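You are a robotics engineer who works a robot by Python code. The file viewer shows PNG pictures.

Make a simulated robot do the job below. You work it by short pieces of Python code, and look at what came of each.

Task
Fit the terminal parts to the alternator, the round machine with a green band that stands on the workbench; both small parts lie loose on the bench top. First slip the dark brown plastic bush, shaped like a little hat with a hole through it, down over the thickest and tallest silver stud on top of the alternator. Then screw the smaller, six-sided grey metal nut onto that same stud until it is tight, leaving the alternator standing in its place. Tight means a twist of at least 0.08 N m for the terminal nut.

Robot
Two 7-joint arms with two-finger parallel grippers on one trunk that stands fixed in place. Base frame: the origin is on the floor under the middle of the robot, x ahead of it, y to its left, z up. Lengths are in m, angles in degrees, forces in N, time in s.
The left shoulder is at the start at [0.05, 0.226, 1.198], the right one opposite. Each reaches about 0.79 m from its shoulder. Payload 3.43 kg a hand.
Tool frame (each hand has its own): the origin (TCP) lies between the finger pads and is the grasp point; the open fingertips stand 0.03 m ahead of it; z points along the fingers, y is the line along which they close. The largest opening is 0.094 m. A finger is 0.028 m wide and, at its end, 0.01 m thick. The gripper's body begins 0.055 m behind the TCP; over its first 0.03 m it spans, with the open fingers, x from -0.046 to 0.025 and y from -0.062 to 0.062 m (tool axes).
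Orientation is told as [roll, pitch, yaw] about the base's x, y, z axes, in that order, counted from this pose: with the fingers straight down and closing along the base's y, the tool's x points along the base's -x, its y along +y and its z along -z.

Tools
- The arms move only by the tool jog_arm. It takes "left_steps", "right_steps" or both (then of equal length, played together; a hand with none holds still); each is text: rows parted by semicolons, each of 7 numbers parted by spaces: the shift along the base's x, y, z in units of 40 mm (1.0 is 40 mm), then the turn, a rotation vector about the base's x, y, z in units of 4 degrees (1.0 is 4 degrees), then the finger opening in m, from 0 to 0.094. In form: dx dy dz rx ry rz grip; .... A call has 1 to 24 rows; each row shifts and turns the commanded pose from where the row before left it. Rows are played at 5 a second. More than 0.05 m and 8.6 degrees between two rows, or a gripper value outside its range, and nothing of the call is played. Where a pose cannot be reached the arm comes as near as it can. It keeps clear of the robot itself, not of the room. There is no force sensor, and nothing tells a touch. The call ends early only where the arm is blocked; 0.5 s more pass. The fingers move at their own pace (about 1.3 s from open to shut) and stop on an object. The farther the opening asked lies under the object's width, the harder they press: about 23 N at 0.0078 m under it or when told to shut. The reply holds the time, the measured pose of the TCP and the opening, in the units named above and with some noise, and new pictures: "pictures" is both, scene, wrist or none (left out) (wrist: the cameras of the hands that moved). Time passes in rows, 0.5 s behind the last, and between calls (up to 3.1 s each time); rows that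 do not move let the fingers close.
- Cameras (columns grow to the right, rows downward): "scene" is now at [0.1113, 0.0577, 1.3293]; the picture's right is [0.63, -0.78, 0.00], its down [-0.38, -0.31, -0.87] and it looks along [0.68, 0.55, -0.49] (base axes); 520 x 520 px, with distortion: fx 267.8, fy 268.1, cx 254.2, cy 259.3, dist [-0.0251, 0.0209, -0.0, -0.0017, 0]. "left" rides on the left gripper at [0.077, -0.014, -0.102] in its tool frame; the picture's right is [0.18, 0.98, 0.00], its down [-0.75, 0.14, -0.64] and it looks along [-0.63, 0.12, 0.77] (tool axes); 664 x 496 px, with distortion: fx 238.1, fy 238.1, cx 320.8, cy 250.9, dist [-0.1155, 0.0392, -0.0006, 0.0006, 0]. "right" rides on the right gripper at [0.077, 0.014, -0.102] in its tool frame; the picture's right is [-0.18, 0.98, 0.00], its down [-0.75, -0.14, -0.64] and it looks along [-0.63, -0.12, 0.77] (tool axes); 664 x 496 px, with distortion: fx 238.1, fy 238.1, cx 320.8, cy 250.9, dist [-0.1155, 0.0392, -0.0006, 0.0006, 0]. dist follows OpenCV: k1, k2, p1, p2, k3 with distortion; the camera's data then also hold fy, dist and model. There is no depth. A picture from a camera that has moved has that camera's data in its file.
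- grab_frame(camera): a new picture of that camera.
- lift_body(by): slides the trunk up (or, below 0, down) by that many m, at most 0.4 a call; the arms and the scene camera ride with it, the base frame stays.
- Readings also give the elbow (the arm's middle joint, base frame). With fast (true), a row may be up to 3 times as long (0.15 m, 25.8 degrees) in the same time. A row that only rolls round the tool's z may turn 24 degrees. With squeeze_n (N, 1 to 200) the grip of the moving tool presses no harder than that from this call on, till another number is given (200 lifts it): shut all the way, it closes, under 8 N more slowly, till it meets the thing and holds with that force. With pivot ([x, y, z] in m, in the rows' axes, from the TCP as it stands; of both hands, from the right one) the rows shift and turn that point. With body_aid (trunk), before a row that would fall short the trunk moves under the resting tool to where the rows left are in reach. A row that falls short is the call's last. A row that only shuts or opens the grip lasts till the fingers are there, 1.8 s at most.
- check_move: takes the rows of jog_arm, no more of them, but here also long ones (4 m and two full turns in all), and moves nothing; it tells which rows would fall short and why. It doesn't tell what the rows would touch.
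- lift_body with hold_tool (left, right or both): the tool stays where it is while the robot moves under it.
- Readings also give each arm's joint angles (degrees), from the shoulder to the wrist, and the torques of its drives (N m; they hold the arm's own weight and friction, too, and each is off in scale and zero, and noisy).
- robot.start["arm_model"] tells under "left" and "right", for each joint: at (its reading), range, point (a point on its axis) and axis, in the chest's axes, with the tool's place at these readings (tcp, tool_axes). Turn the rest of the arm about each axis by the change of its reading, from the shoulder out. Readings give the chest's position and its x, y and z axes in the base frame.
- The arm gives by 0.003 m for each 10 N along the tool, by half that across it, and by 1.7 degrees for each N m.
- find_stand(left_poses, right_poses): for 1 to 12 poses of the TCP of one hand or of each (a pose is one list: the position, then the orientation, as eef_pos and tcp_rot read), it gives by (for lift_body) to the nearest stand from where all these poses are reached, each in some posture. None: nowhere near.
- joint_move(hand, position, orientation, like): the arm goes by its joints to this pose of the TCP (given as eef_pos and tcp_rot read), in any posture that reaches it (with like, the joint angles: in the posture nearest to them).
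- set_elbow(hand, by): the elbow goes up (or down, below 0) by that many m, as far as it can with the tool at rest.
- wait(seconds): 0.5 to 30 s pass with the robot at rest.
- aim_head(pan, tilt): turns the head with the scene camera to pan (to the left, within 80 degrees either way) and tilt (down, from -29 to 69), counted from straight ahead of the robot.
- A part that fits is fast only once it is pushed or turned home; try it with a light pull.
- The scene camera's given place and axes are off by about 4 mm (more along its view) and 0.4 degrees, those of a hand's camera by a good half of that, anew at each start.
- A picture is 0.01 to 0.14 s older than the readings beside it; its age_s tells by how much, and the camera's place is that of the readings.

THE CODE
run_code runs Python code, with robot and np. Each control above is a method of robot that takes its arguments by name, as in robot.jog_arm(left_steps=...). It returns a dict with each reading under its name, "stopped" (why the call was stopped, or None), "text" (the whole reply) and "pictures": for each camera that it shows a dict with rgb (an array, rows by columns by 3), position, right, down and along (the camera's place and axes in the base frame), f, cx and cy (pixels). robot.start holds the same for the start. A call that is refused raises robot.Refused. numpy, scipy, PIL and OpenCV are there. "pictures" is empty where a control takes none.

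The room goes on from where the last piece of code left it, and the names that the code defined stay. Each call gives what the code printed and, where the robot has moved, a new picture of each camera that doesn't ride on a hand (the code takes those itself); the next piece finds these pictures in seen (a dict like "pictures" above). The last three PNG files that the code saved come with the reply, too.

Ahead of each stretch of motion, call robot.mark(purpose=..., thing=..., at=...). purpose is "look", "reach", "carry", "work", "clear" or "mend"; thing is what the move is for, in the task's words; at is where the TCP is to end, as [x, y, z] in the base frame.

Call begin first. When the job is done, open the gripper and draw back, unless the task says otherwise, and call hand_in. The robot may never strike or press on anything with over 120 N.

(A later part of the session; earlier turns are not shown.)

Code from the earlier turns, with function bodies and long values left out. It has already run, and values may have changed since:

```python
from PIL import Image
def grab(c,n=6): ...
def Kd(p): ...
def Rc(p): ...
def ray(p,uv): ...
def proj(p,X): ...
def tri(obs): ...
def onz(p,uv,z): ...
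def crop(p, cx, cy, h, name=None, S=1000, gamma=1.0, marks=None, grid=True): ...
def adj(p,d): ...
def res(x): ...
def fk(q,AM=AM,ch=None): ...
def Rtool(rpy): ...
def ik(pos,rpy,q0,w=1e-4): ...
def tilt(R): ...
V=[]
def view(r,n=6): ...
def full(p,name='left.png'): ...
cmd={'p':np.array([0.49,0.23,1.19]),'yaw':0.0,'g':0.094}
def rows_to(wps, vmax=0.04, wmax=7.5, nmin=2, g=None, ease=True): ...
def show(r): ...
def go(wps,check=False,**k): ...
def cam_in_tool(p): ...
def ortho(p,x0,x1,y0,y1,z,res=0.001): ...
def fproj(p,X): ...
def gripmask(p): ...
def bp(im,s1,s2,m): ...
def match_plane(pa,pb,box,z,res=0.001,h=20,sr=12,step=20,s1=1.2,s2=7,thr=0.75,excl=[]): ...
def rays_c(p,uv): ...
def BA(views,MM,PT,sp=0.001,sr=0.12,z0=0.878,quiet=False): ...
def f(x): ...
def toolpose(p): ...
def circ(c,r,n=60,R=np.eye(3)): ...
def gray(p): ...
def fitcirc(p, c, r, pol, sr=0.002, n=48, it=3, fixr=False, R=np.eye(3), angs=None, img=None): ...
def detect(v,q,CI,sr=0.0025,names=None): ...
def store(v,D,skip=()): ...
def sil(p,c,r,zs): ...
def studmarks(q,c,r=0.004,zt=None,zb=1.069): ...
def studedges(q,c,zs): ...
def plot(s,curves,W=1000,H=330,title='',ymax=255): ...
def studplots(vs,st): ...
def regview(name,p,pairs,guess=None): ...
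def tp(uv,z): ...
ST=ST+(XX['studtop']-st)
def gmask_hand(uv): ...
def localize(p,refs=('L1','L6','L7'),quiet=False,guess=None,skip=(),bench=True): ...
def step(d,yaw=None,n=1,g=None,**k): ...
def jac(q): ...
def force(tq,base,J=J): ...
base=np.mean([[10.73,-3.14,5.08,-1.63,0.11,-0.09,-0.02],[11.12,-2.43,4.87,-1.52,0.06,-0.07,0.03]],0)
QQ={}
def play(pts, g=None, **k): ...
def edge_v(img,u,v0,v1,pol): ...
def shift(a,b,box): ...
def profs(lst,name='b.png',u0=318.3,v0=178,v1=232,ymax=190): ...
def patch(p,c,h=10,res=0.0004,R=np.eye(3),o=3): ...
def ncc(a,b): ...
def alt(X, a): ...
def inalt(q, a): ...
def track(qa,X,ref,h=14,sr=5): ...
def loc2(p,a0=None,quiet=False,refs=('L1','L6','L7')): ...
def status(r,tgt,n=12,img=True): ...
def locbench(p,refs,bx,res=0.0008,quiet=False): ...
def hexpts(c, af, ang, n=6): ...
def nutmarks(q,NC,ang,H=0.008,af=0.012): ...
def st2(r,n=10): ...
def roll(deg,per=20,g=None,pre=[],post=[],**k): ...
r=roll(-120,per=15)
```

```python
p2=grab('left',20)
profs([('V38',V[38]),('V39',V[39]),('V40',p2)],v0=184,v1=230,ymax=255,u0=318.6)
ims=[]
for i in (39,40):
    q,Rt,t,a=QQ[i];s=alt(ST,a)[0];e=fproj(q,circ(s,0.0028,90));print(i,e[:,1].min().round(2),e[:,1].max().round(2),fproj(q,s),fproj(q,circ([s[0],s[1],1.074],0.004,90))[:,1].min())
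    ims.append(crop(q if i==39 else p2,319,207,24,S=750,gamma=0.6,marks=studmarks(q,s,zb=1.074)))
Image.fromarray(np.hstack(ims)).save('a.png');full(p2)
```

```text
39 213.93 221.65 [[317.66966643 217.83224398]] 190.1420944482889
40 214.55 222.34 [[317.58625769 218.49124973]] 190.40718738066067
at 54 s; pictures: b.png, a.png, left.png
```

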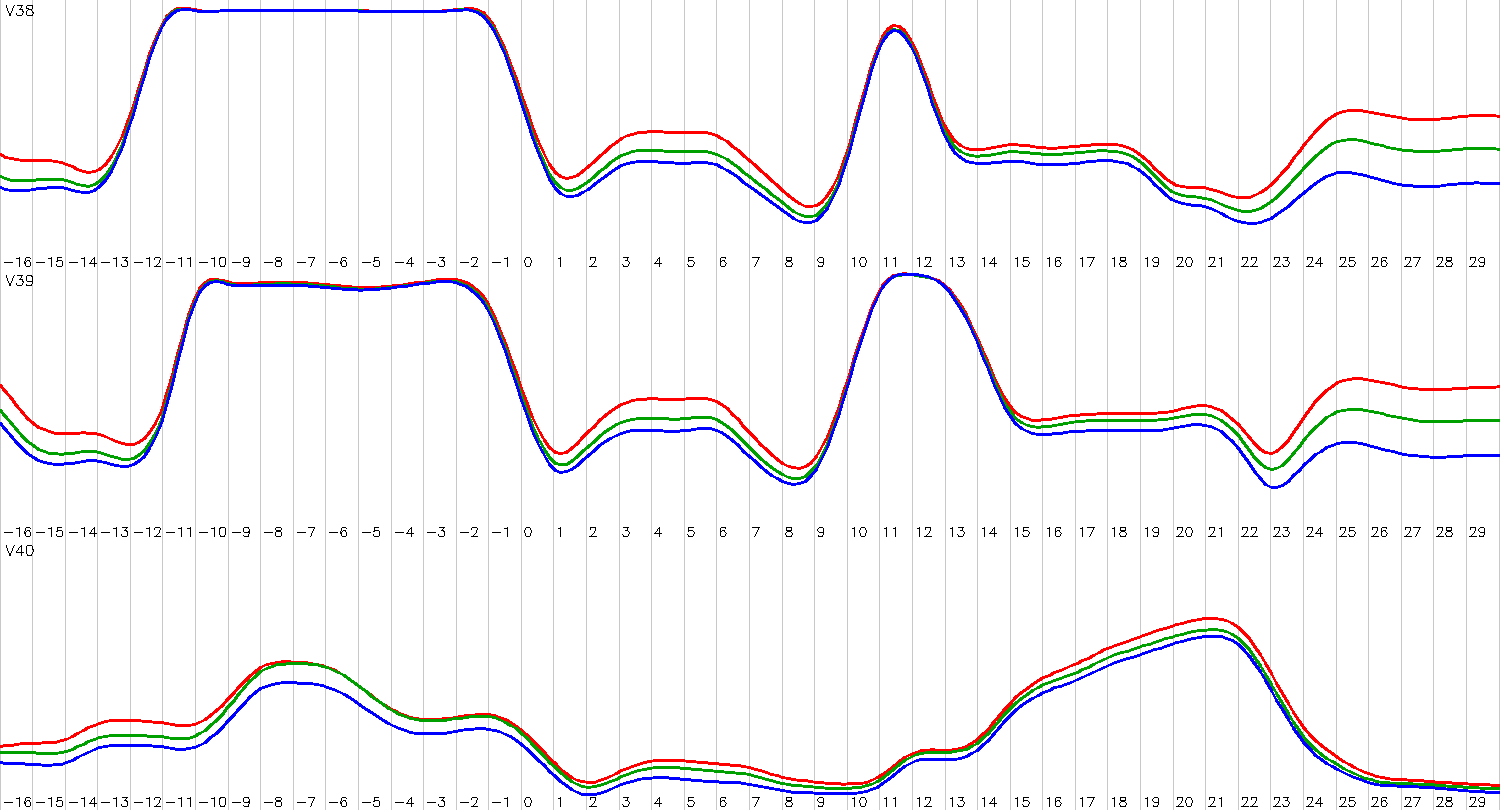

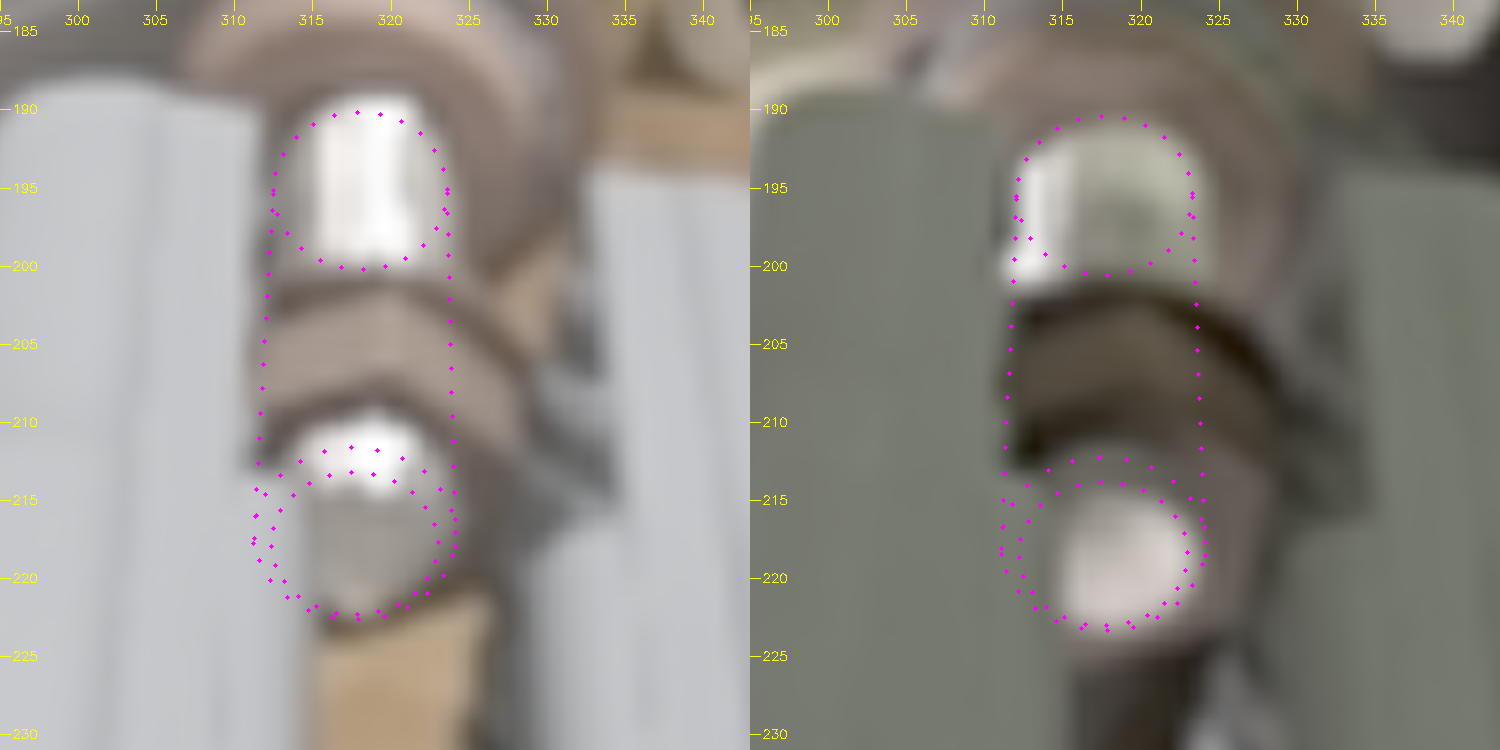

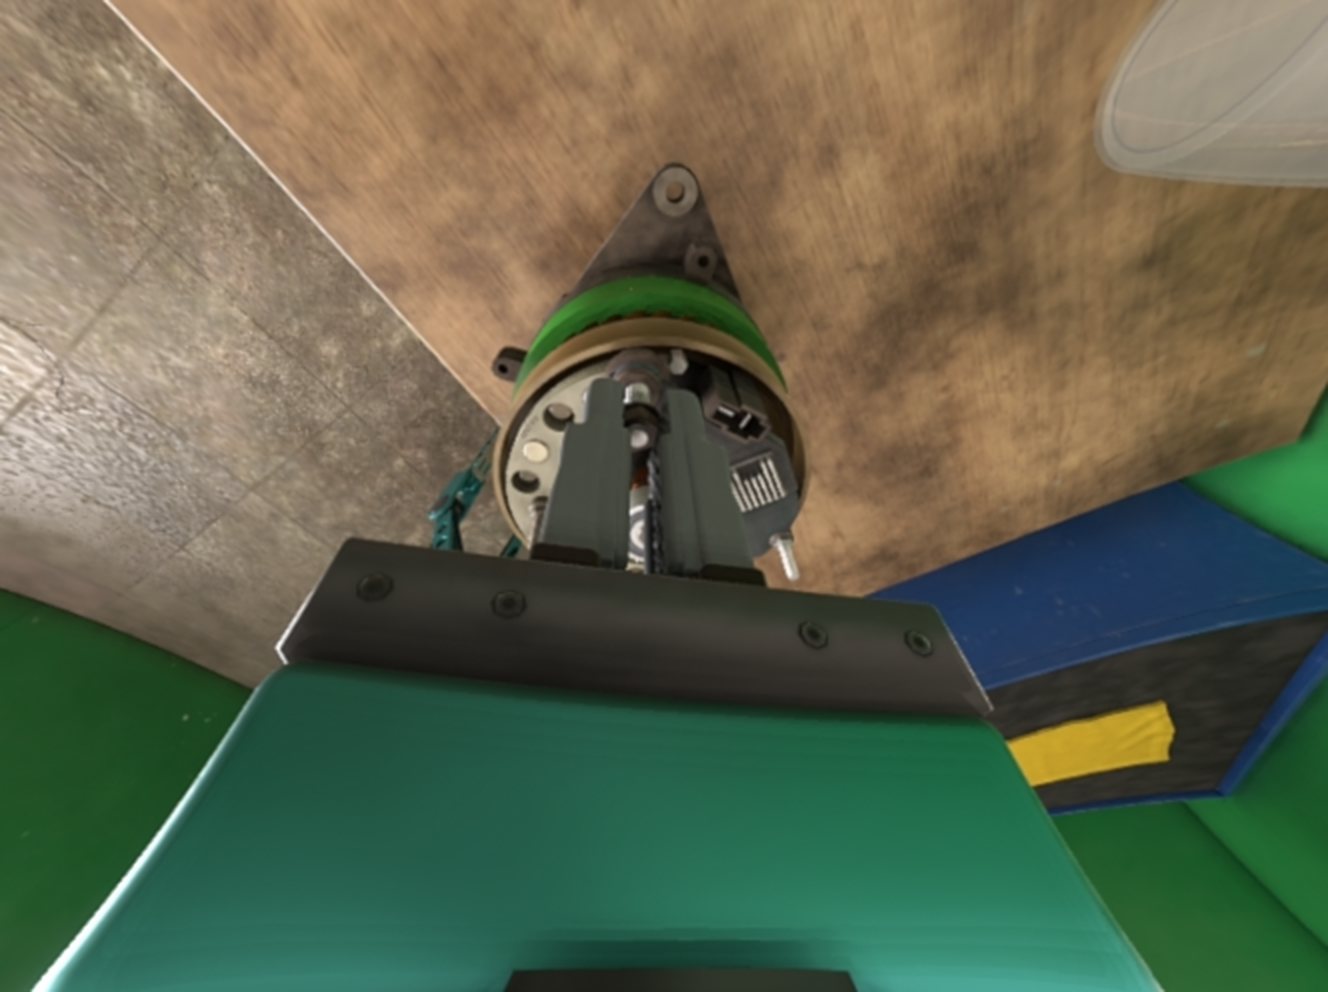

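```python
cmd['p']=cmd['p']+[0,0,-0.0012]
r=roll(-207,per=21,pre=["0 0 %.5f 0 0 0 0"%(-0.0012/0.04)])
err=st2(r,16)
profs([('V39',V[39]),('V41',V[41])],v0=184,v1=230,ymax=255,u0=318.6)
```

```text
t 56.8 None pos [0.5461, 0.453, 1.1274] rot [0.2, 0.1, 20.9] w 0.0132 
 q [109.9, 47.9, -104.0, 49.6, -80.7, 99.4, -158.2] 
 tq [10.8, -1.65, 4.8, -1.01, -0.22, 0.15, 0.02] elbow [0.2566, 0.4399, 1.2699] cmd [0.5466 0.4543 1.1273] 21.0
loc 13 419 rms 0.45 alt mm,deg [-0.07  0.3 ] -1.05 tool [0.5464 0.4522 1.125 ] [ 0.16  0.14 21.03]
41 stud in tool mm [-1.07 -0.18 20.38] move needed mm [ 1.09  0.24 12.62] F [ 1.02 -0.97  0.24]
at 57 s; pictures: scene, a.png, b.png
```

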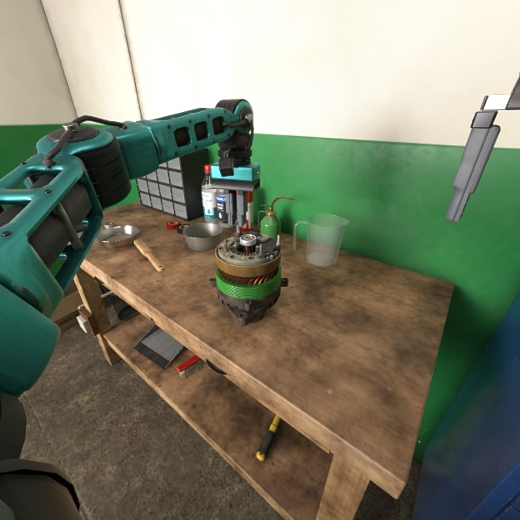

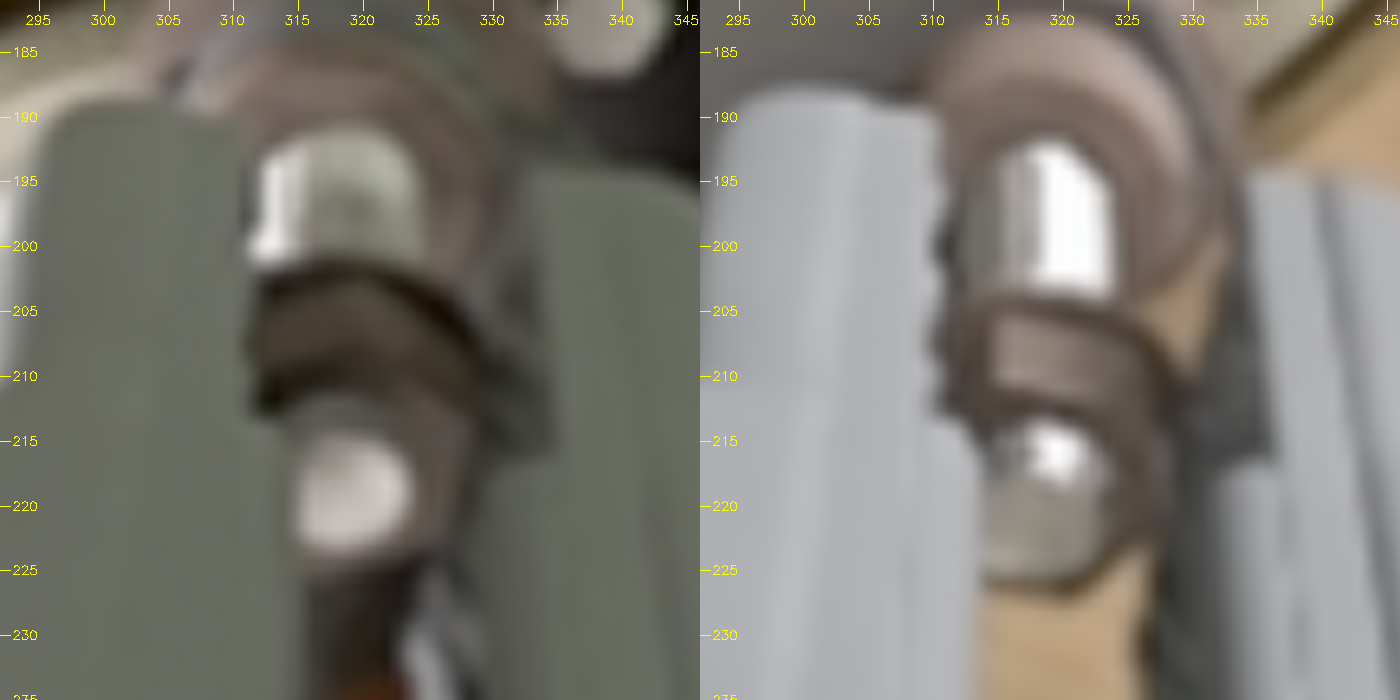

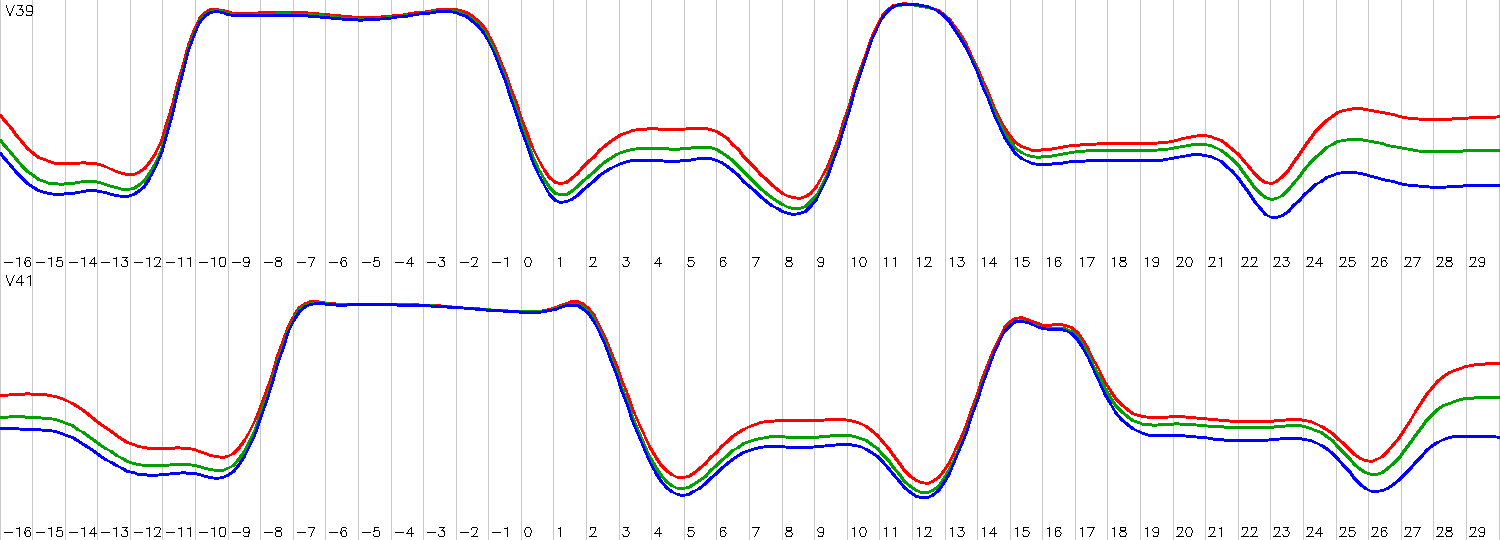

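```python
ALT=QQ[41][3].copy()
robot.mark(purpose="mend",thing="six-sided grey metal nut",at=[0.5474,0.4546,1.1273])
r=robot.jog_arm(left_steps="0 0 0 0 0 0 0.027");cmd['g']=0.027;show(r)
err=st2(r,16)
q,Rt,t,a=QQ[42];s=alt(ST,a)[0]
S10=grab('scene',16);crop(S10,237,226,16,'b.png',S=800,gamma=0.7)
# small bolt next to the stud
b1=tri([(inalt(QQ[25][0],QQ[25][3]),(311.7,186.3)),(inalt(QQ[40][0],QQ[40][3]),(337.7,183))]);print(b1,b1[0]-ST)
crop(q,319,205,30,'c.png',gamma=0.7,marks=np.vstack([studmarks(q,s,zb=1.074),fproj(q,circ([s[0],s[1],1.0948],0.0078,40))]))
```

```text
t 57.4 None pos [0.546, 0.4533, 1.1273] rot [0.2, 0.2, 21.0] w 0.0274 
 q [109.9, 47.9, -104.0, 49.6, -80.6, 99.4, -158.2] 
 tq [10.71, -1.74, 5.32, -0.72, 0.02, -0.01, 0.0] elbow [0.2566, 0.4399, 1.2699] cmd [0.5466 0.4543 1.1273] 21.0
loc 13 410 rms 0.61 alt mm,deg [-0.05  0.31] -0.97 tool [0.5463 0.4525 1.1249] [ 0.16  0.14 21.05]
42 stud in tool mm [-1.07 -0.45 20.34] move needed mm [ 1.180e+00 -1.000e-02  1.266e+01] F [0.34 0.11 0.03]
(array([0.56180616, 0.44926675, 1.06427045]), [array([0.06, 0.07]), array([ 0.05, -0.06])]) [ 0.01529382 -0.00335147 -0.04029855]
at 57 s; pictures: scene, a.png, b.png, c.png
```

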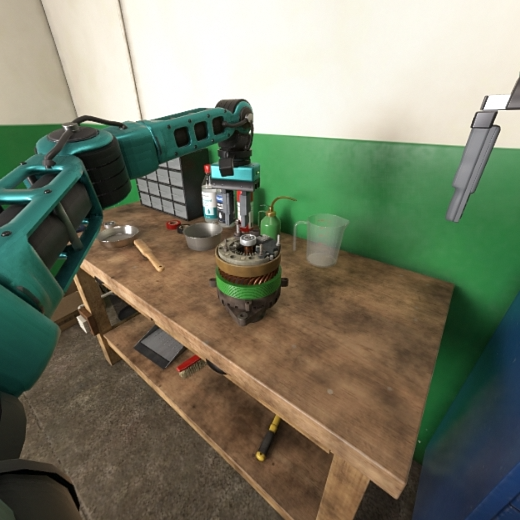

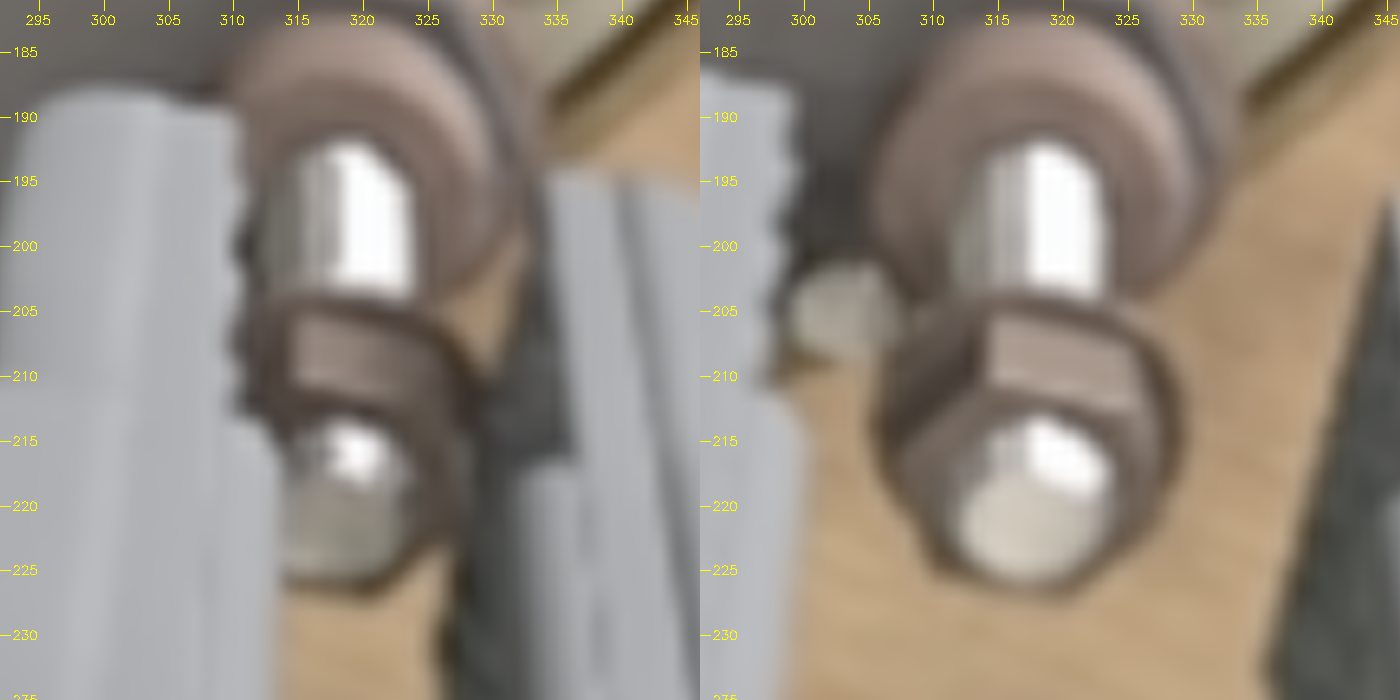

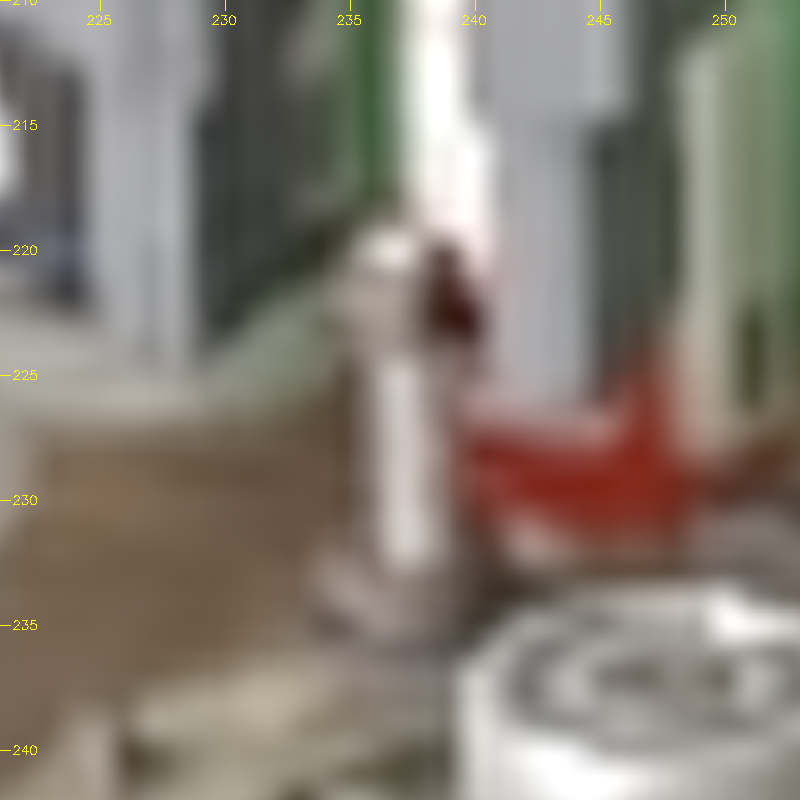

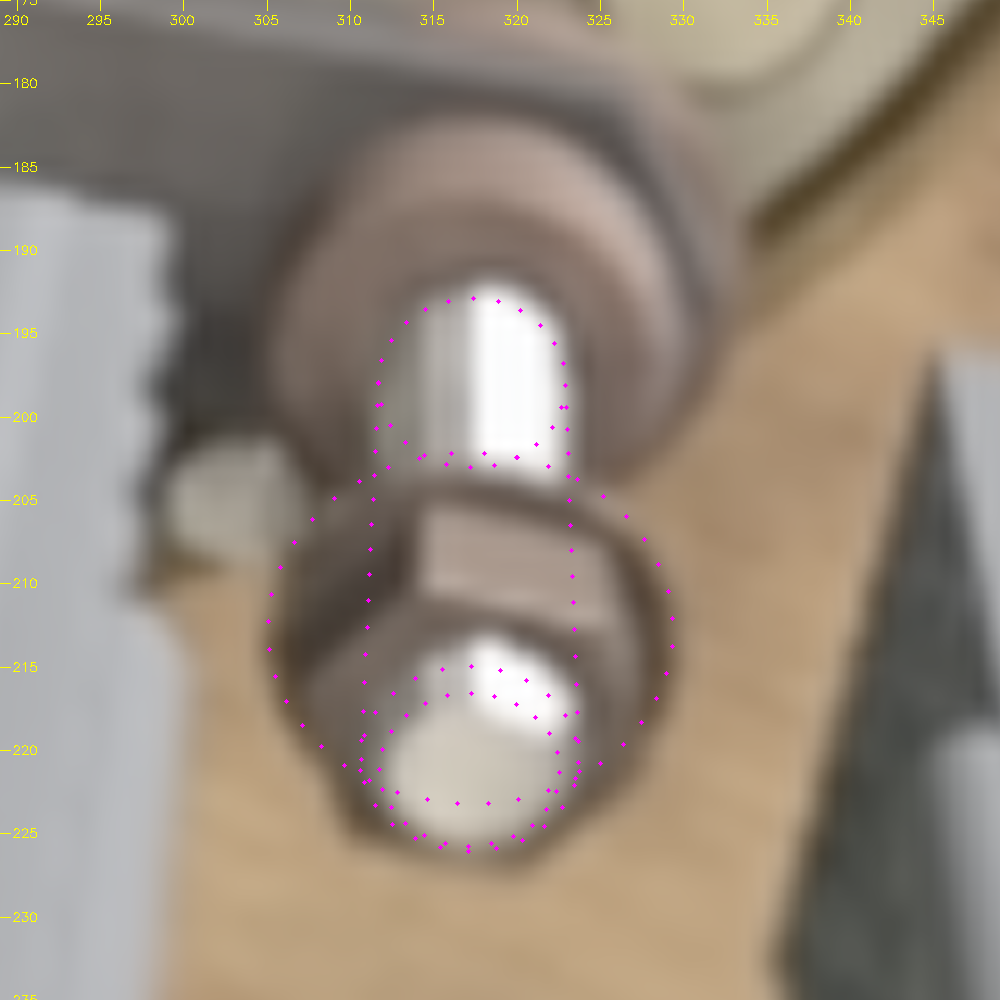

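```python
ALT=QQ[42][3].copy()
robot.mark(purpose="mend",thing="dark brown plastic bush",at=[0.5475,0.4543,1.1015])
r=go([(cmd['p']+[0.0008,0.0,-0.0255],21)],vmax=0.007,g=0.027)
err=st2(r,12)
q,Rt,t,a=QQ[43];print('tips z',t[2]-0.03)
crop(q,319,222,32,'c.png',gamma=0.7)
```

```text
t 58.5 None pos [0.5475, 0.4529, 1.1014] rot [0.2, 0.1, 20.9] w 0.0274 
 q [107.3, 49.1, -104.0, 51.8, -80.8, 96.5, -157.3] 
 tq [10.91, -1.96, 5.57, -1.03, 0.07, -0.05, 0.01] elbow [0.2569, 0.4412, 1.2578] cmd [0.5474 0.4543 1.1018] 21.0
loc 11 371 rms 0.52 alt mm,deg [-0.01  0.22] -1.03 tool [0.5471 0.4524 1.0991] [ 0.2   0.2  21.03]
43 stud in tool mm [-0.32 -0.2  -5.48] move needed mm [ 0.52 -0.11 38.48] F [ 0.16  0.19 -0.81]
tips z 1.0690862441620885
at 59 s; pictures: scene, a.png, c.png
```

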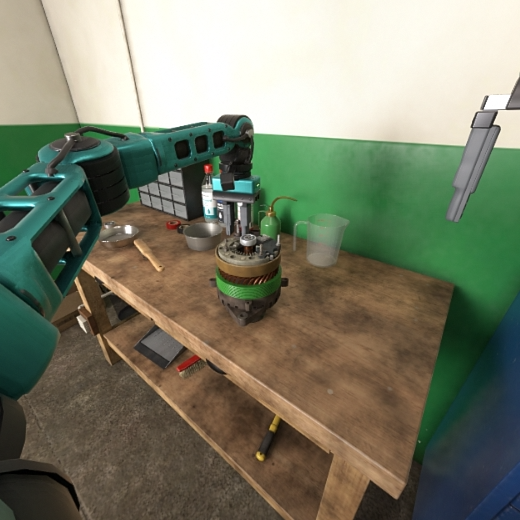

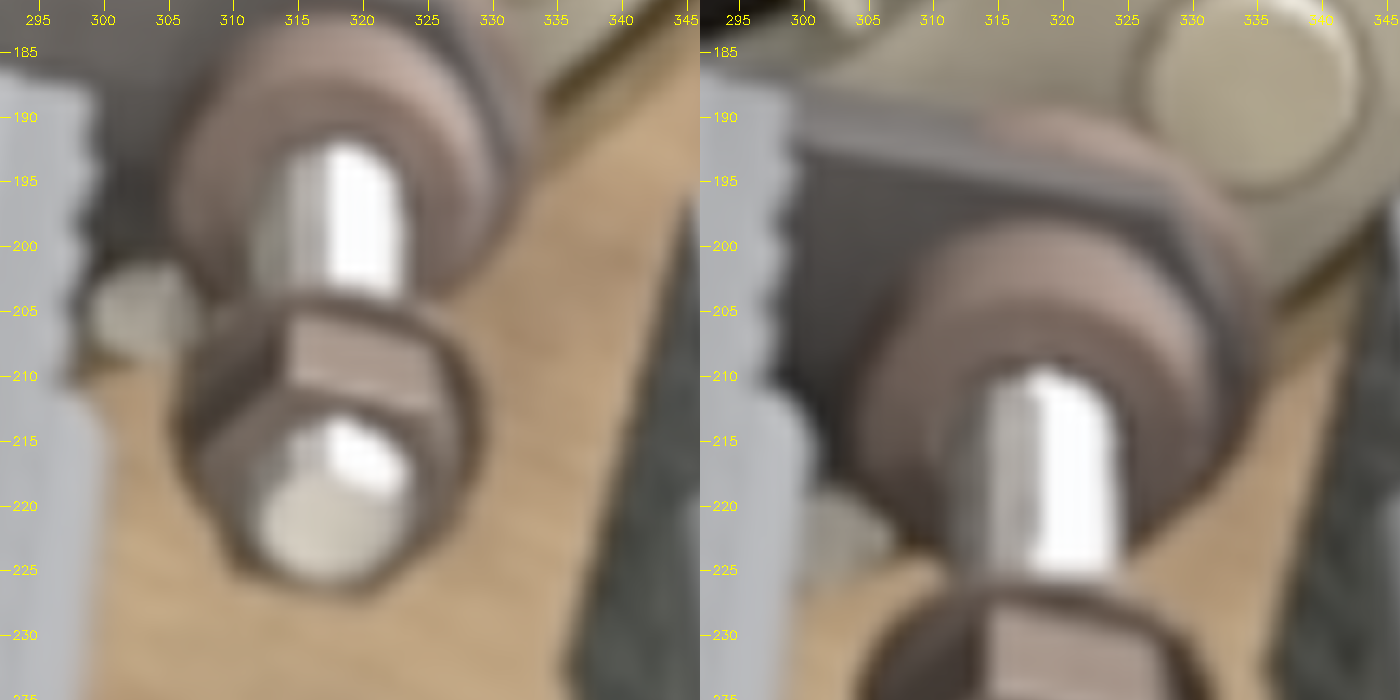

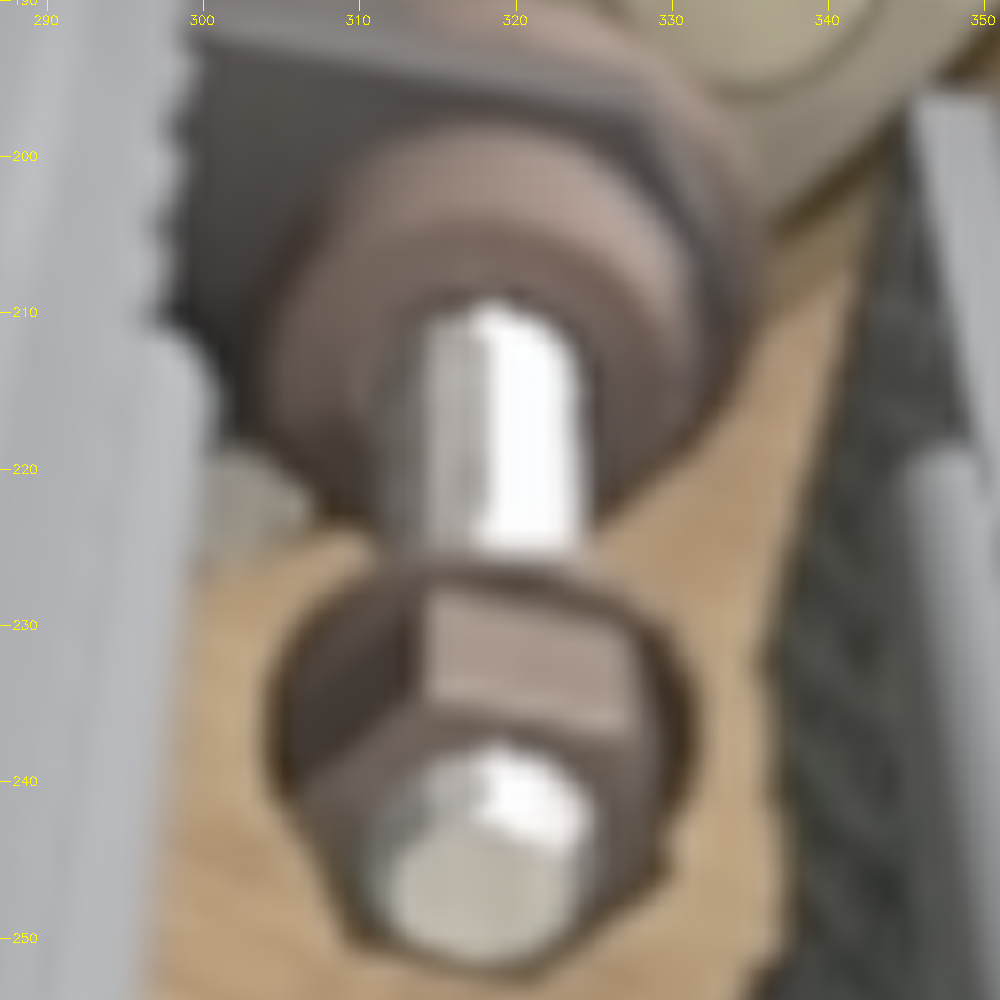

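```python
r=robot.jog_arm(left_steps="0 0 0 0 0 0 0",squeeze_n=5);cmd['g']=0.0;show(r)
base2=np.array(r['left_joint torques']);err=st2(r,10)
r=step([0,0,0.003],n=3)
print('dF',force(r['left_joint torques'],base2,jac(r['left_joint angles']))[0])
err=st2(r,10)
```

```text
t 59.9 None pos [0.5475, 0.4529, 1.1016] rot [0.2, 0.1, 20.9] w 0.015 
 q [107.3, 49.1, -104.0, 51.8, -80.8, 96.5, -157.3] 
 tq [10.76, -1.77, 5.45, -0.76, 0.04, 0.01, 0.02] elbow [0.2569, 0.4412, 1.2578] cmd [0.5474 0.4543 1.1018] 21.0
loc 11 381 rms 0.49 alt mm,deg [-0.01  0.23] -1.04 tool [0.5472 0.4524 1.0993] [ 0.19  0.17 21.03]
44 stud in tool mm [-0.2  -0.1  -5.25] move needed mm [ 0.35 -0.05 38.25] F [ 0.43  0.18 -0.39]
t 60.6 None pos [0.5464, 0.4545, 1.1058] rot [0.1, 0.1, 21.0] w 0.015 
 q [107.5, 49.0, -103.9, 51.6, -80.9, 96.8, -157.4] 
 tq [10.84, -2.15, 5.65, -0.93, 0.03, 0.08, -0.01] elbow [0.2547, 0.4424, 1.257] cmd [0.5474 0.4543 1.1048] 21.0
dF [ 0.26 -0.04 -0.75]
loc 12 392 rms 0.57 alt mm,deg [0.01 0.26] -0.99 tool [0.5472 0.4526 1.1016] [ 0.18  0.16 21.06]
45 stud in tool mm [-0.13 -0.27 -2.95] move needed mm [ 0.34 -0.23 35.94] F [ 0.69  0.15 -1.14]
at 61 s; pictures: scene, a.png
```

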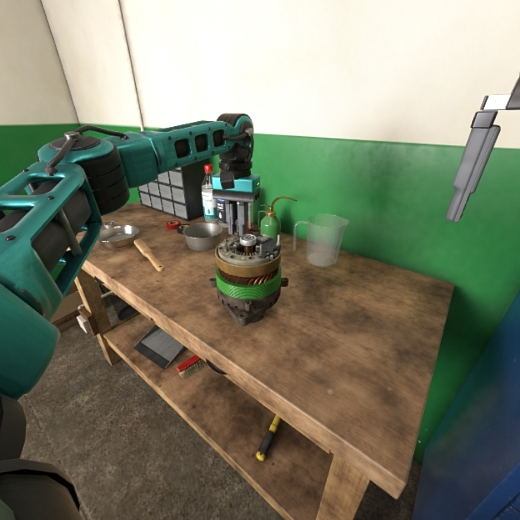

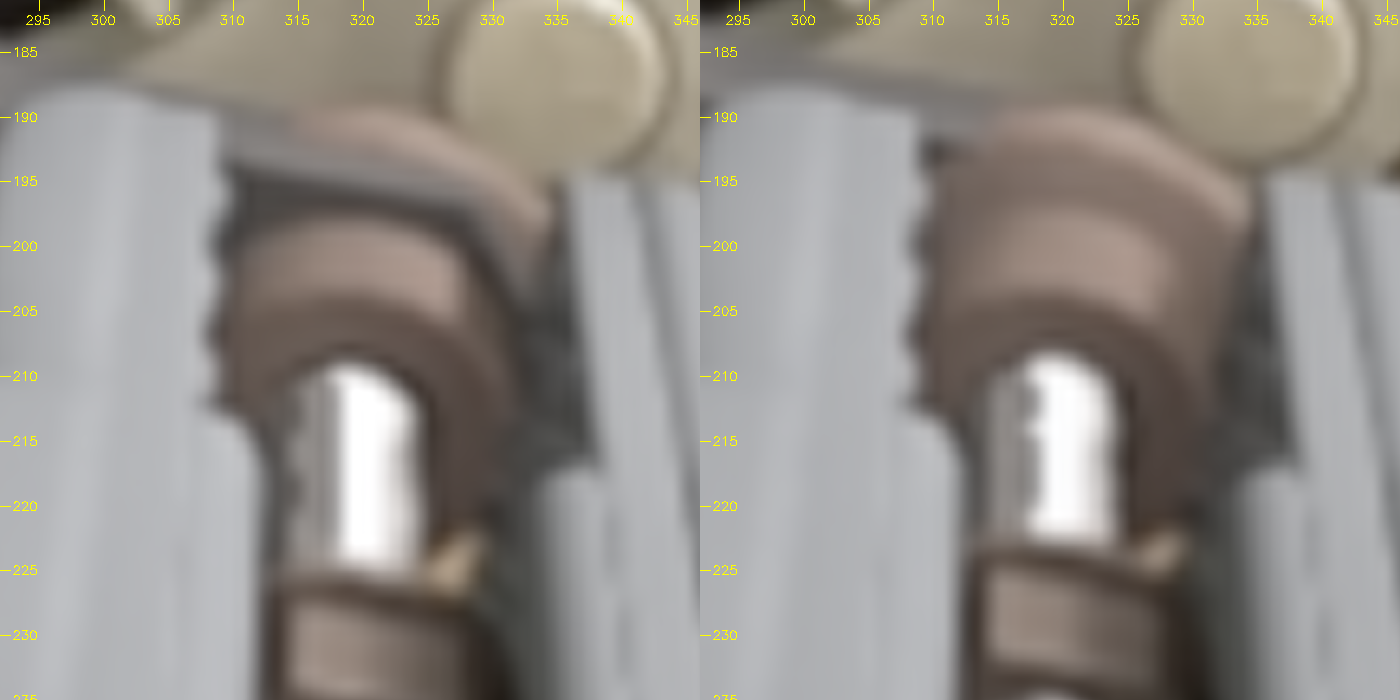

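```python
r=step([0.0002,-0.0001,0.0165],n=11)
print('dF',force(r['left_joint torques'],base2,jac(r['left_joint angles']))[0])
err=st2(r,10);print('tool z',QQ[len(V)-1][2][2])
```

```text
t 63.2 None pos [0.5445, 0.4551, 1.1212] rot [0.2, 0.1, 20.9] w 0.015 
 q [109.0, 48.1, -103.5, 49.7, -81.0, 98.9, -158.3] 
 tq [10.3, -2.21, 5.35, -1.01, 0.01, -0.04, -0.01] elbow [0.2567, 0.4389, 1.2634] cmd [0.5476 0.4542 1.1213] 21.0
dF [-0.26 -0.17  0.55]
loc 12 410 rms 0.46 alt mm,deg [-0.    0.31] 0.12 tool [0.5469 0.4536 1.119 ] [ 0.17  0.14 21.04]
46 stud in tool mm [ 0.64 -0.49 14.48] move needed mm [-0.38 -0.67 18.52] F [0.16 0.02 0.2 ]
tool z 1.1190485699061539
at 63 s; pictures: scene, a.png
```

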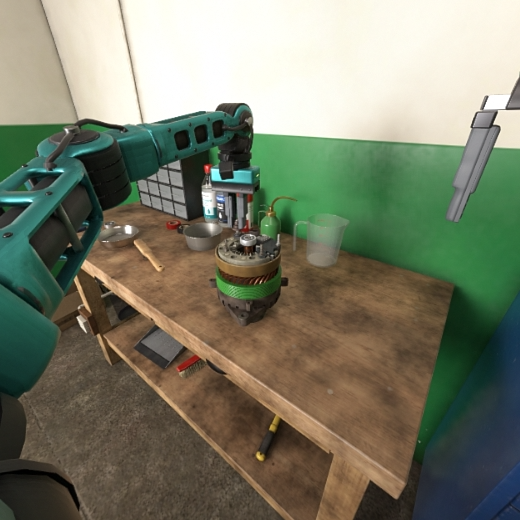

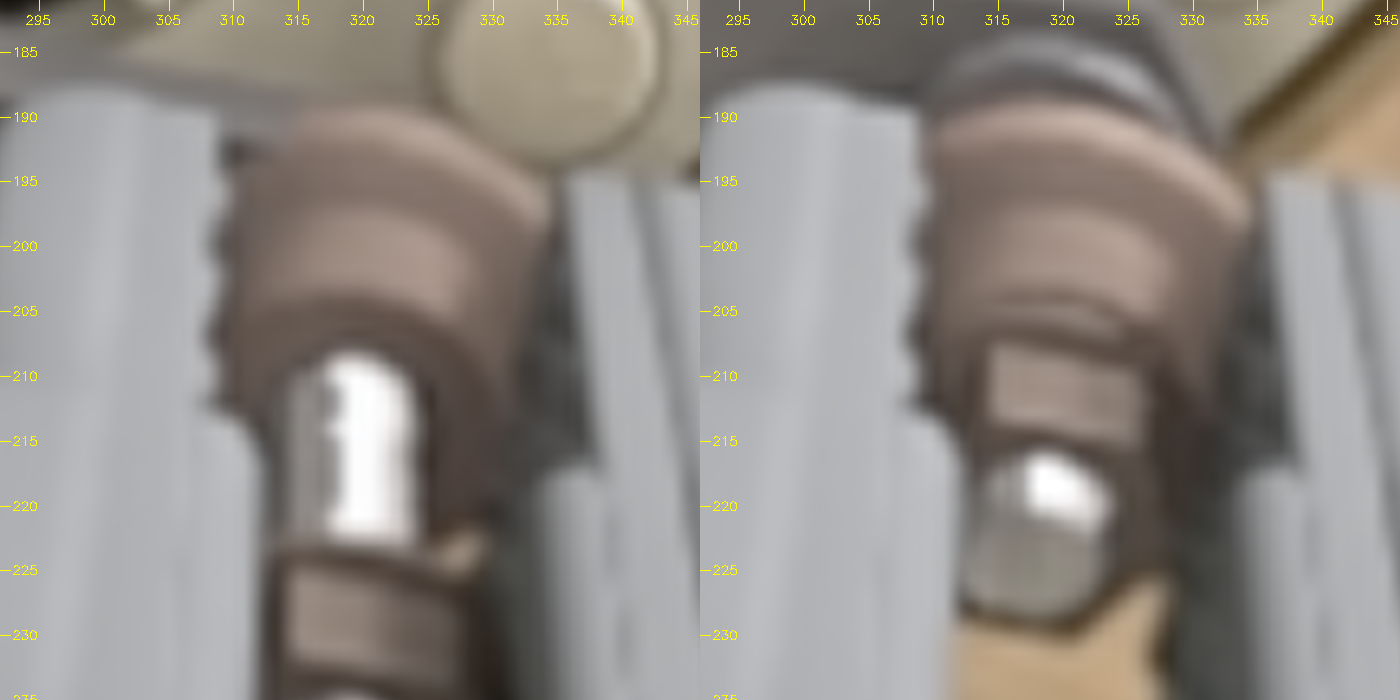

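```python
ALT=QQ[46][3].copy()
r=step([-0.0001,-0.0003,0.0027],n=3)
print('dF',force(r['left_joint torques'],base2,jac(r['left_joint angles']))[0])
err=st2(r,10);print('tool z',QQ[len(V)-1][2][2])
```

```text
t 64.0 None pos [0.5472, 0.4546, 1.1234] rot [0.2, 0.1, 20.9] w 0.015 
 q [109.2, 47.9, -103.5, 49.4, -81.0, 99.2, -158.3] 
 tq [11.08, -2.29, 5.43, -0.98, 0.04, 0.08, 0.0] elbow [0.2586, 0.4382, 1.2658] cmd [0.5475 0.4539 1.124 ] 21.0
dF [ 0.28 -0.04 -0.62]
loc 13 412 rms 0.53 alt mm,deg [-0.05  0.24] -0.12 tool [0.5473 0.4531 1.1208] [ 0.19  0.16 21.04]
47 stud in tool mm [ 0.74 -0.04 16.26] move needed mm [-0.63 -0.29 16.74] F [ 0.7   0.14 -0.96]
tool z 1.1208279026057753
at 64 s; pictures: scene, a.png
```

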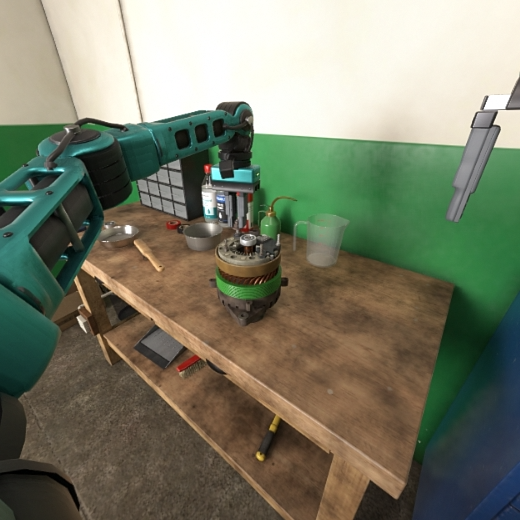

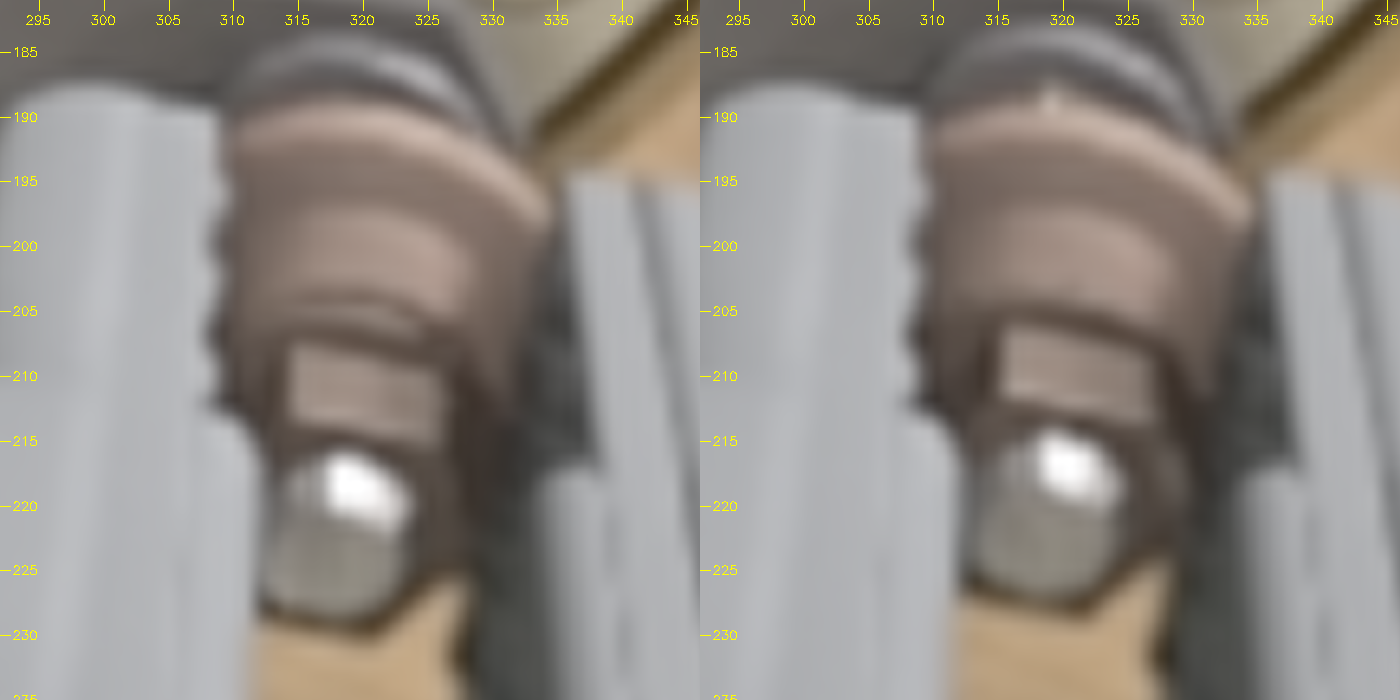

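```python
ALT=QQ[47][3].copy()
r=step([-0.0003,-0.0001,-0.0035],n=5)
print('dF',force(r['left_joint torques'],base2,jac(r['left_joint angles']))[0])
err=st2(r,10);print('tool z',QQ[len(V)-1][2][2])
```

```text
t 65.2 None pos [0.5474, 0.454, 1.1216] rot [0.2, 0.1, 20.9] w 0.015 
 q [108.9, 48.1, -103.5, 49.8, -81.0, 98.8, -158.1] 
 tq [10.5, -1.63, 5.39, -0.57, 0.05, -0.06, 0.03] elbow [0.2567, 0.4409, 1.2614] cmd [0.5472 0.4538 1.1205] 21.0
dF [-0.29  0.1   0.66]
loc 13 403 rms 0.5 alt mm,deg [-0.05  0.28] -0.15 tool [0.5474 0.4528 1.1177] [ 0.19  0.15 21.03]
48 stud in tool mm [ 0.65  0.24 13.17] move needed mm [-6.400e-01 -1.000e-02  1.983e+01] F [0.13 0.29 0.31]
tool z 1.117734682887163
at 65 s; pictures: scene, a.png
```

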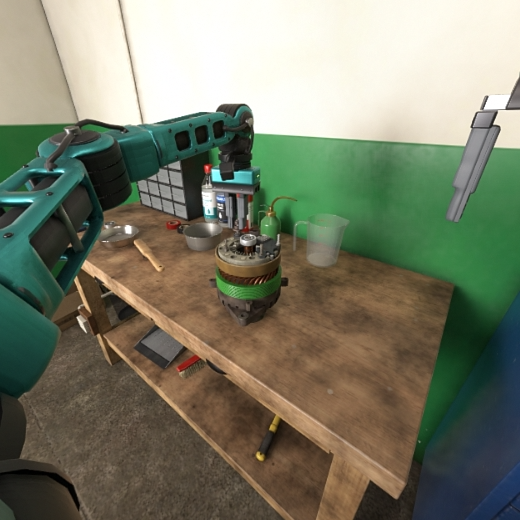

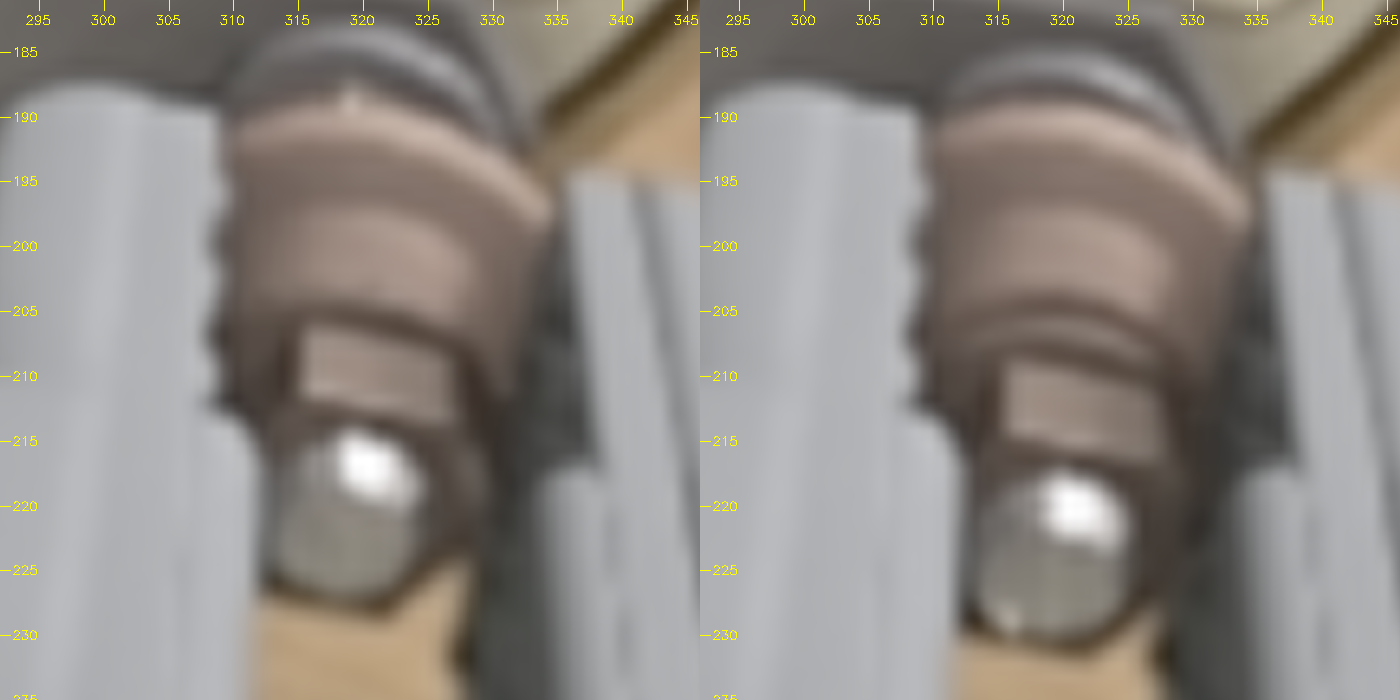

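```python
ALT=QQ[48][3].copy()
for dz,n in [(-0.006,5),(-0.004,4)]:
    r=step([-0.00015,0.0,dz],n=n)
    F=force(r['left_joint torques'],base2,jac(r['left_joint angles']))[0];print('dF',F)
    if F[2]>1.8: break
err=st2(r,10);print('tool z',QQ[len(V)-1][2][2])
```

```text
t 66.4 None pos [0.5468, 0.4546, 1.1141] rot [0.2, 0.1, 20.9] w 0.015 
 q [108.3, 48.5, -103.5, 50.5, -81.1, 98.1, -157.8] 
 tq [10.67, -1.53, 5.56, -0.56, 0.04, -0.07, 0.04] elbow [0.257, 0.4392, 1.2607] cmd [0.547  0.4538 1.1145] 21.0
dF [-0.34  0.08  0.17]
t 67.5 None pos [0.5467, 0.4531, 1.1098] rot [0.3, 0.1, 20.9] w 0.015 
 q [108.0, 48.9, -103.5, 51.3, -81.1, 97.7, -157.5] 
 tq [10.39, -1.47, 5.48, -0.65, 0.05, -0.04, 0.0] elbow [0.2557, 0.4418, 1.2583] cmd [0.5469 0.4538 1.1105] 21.0
dF [-0.21  0.07  0.52]
loc 12 390 rms 0.59 alt mm,deg [-0.03  0.24] -0.14 tool [0.5465 0.4525 1.1078] [ 0.19  0.16 21.03]
49 stud in tool mm [-0.19  0.25  3.26] move needed mm [ 0.18  0.29 29.74] F [0.22 0.25 0.13]
tool z 1.1078306438050887
at 67 s; pictures: scene, a.png
```

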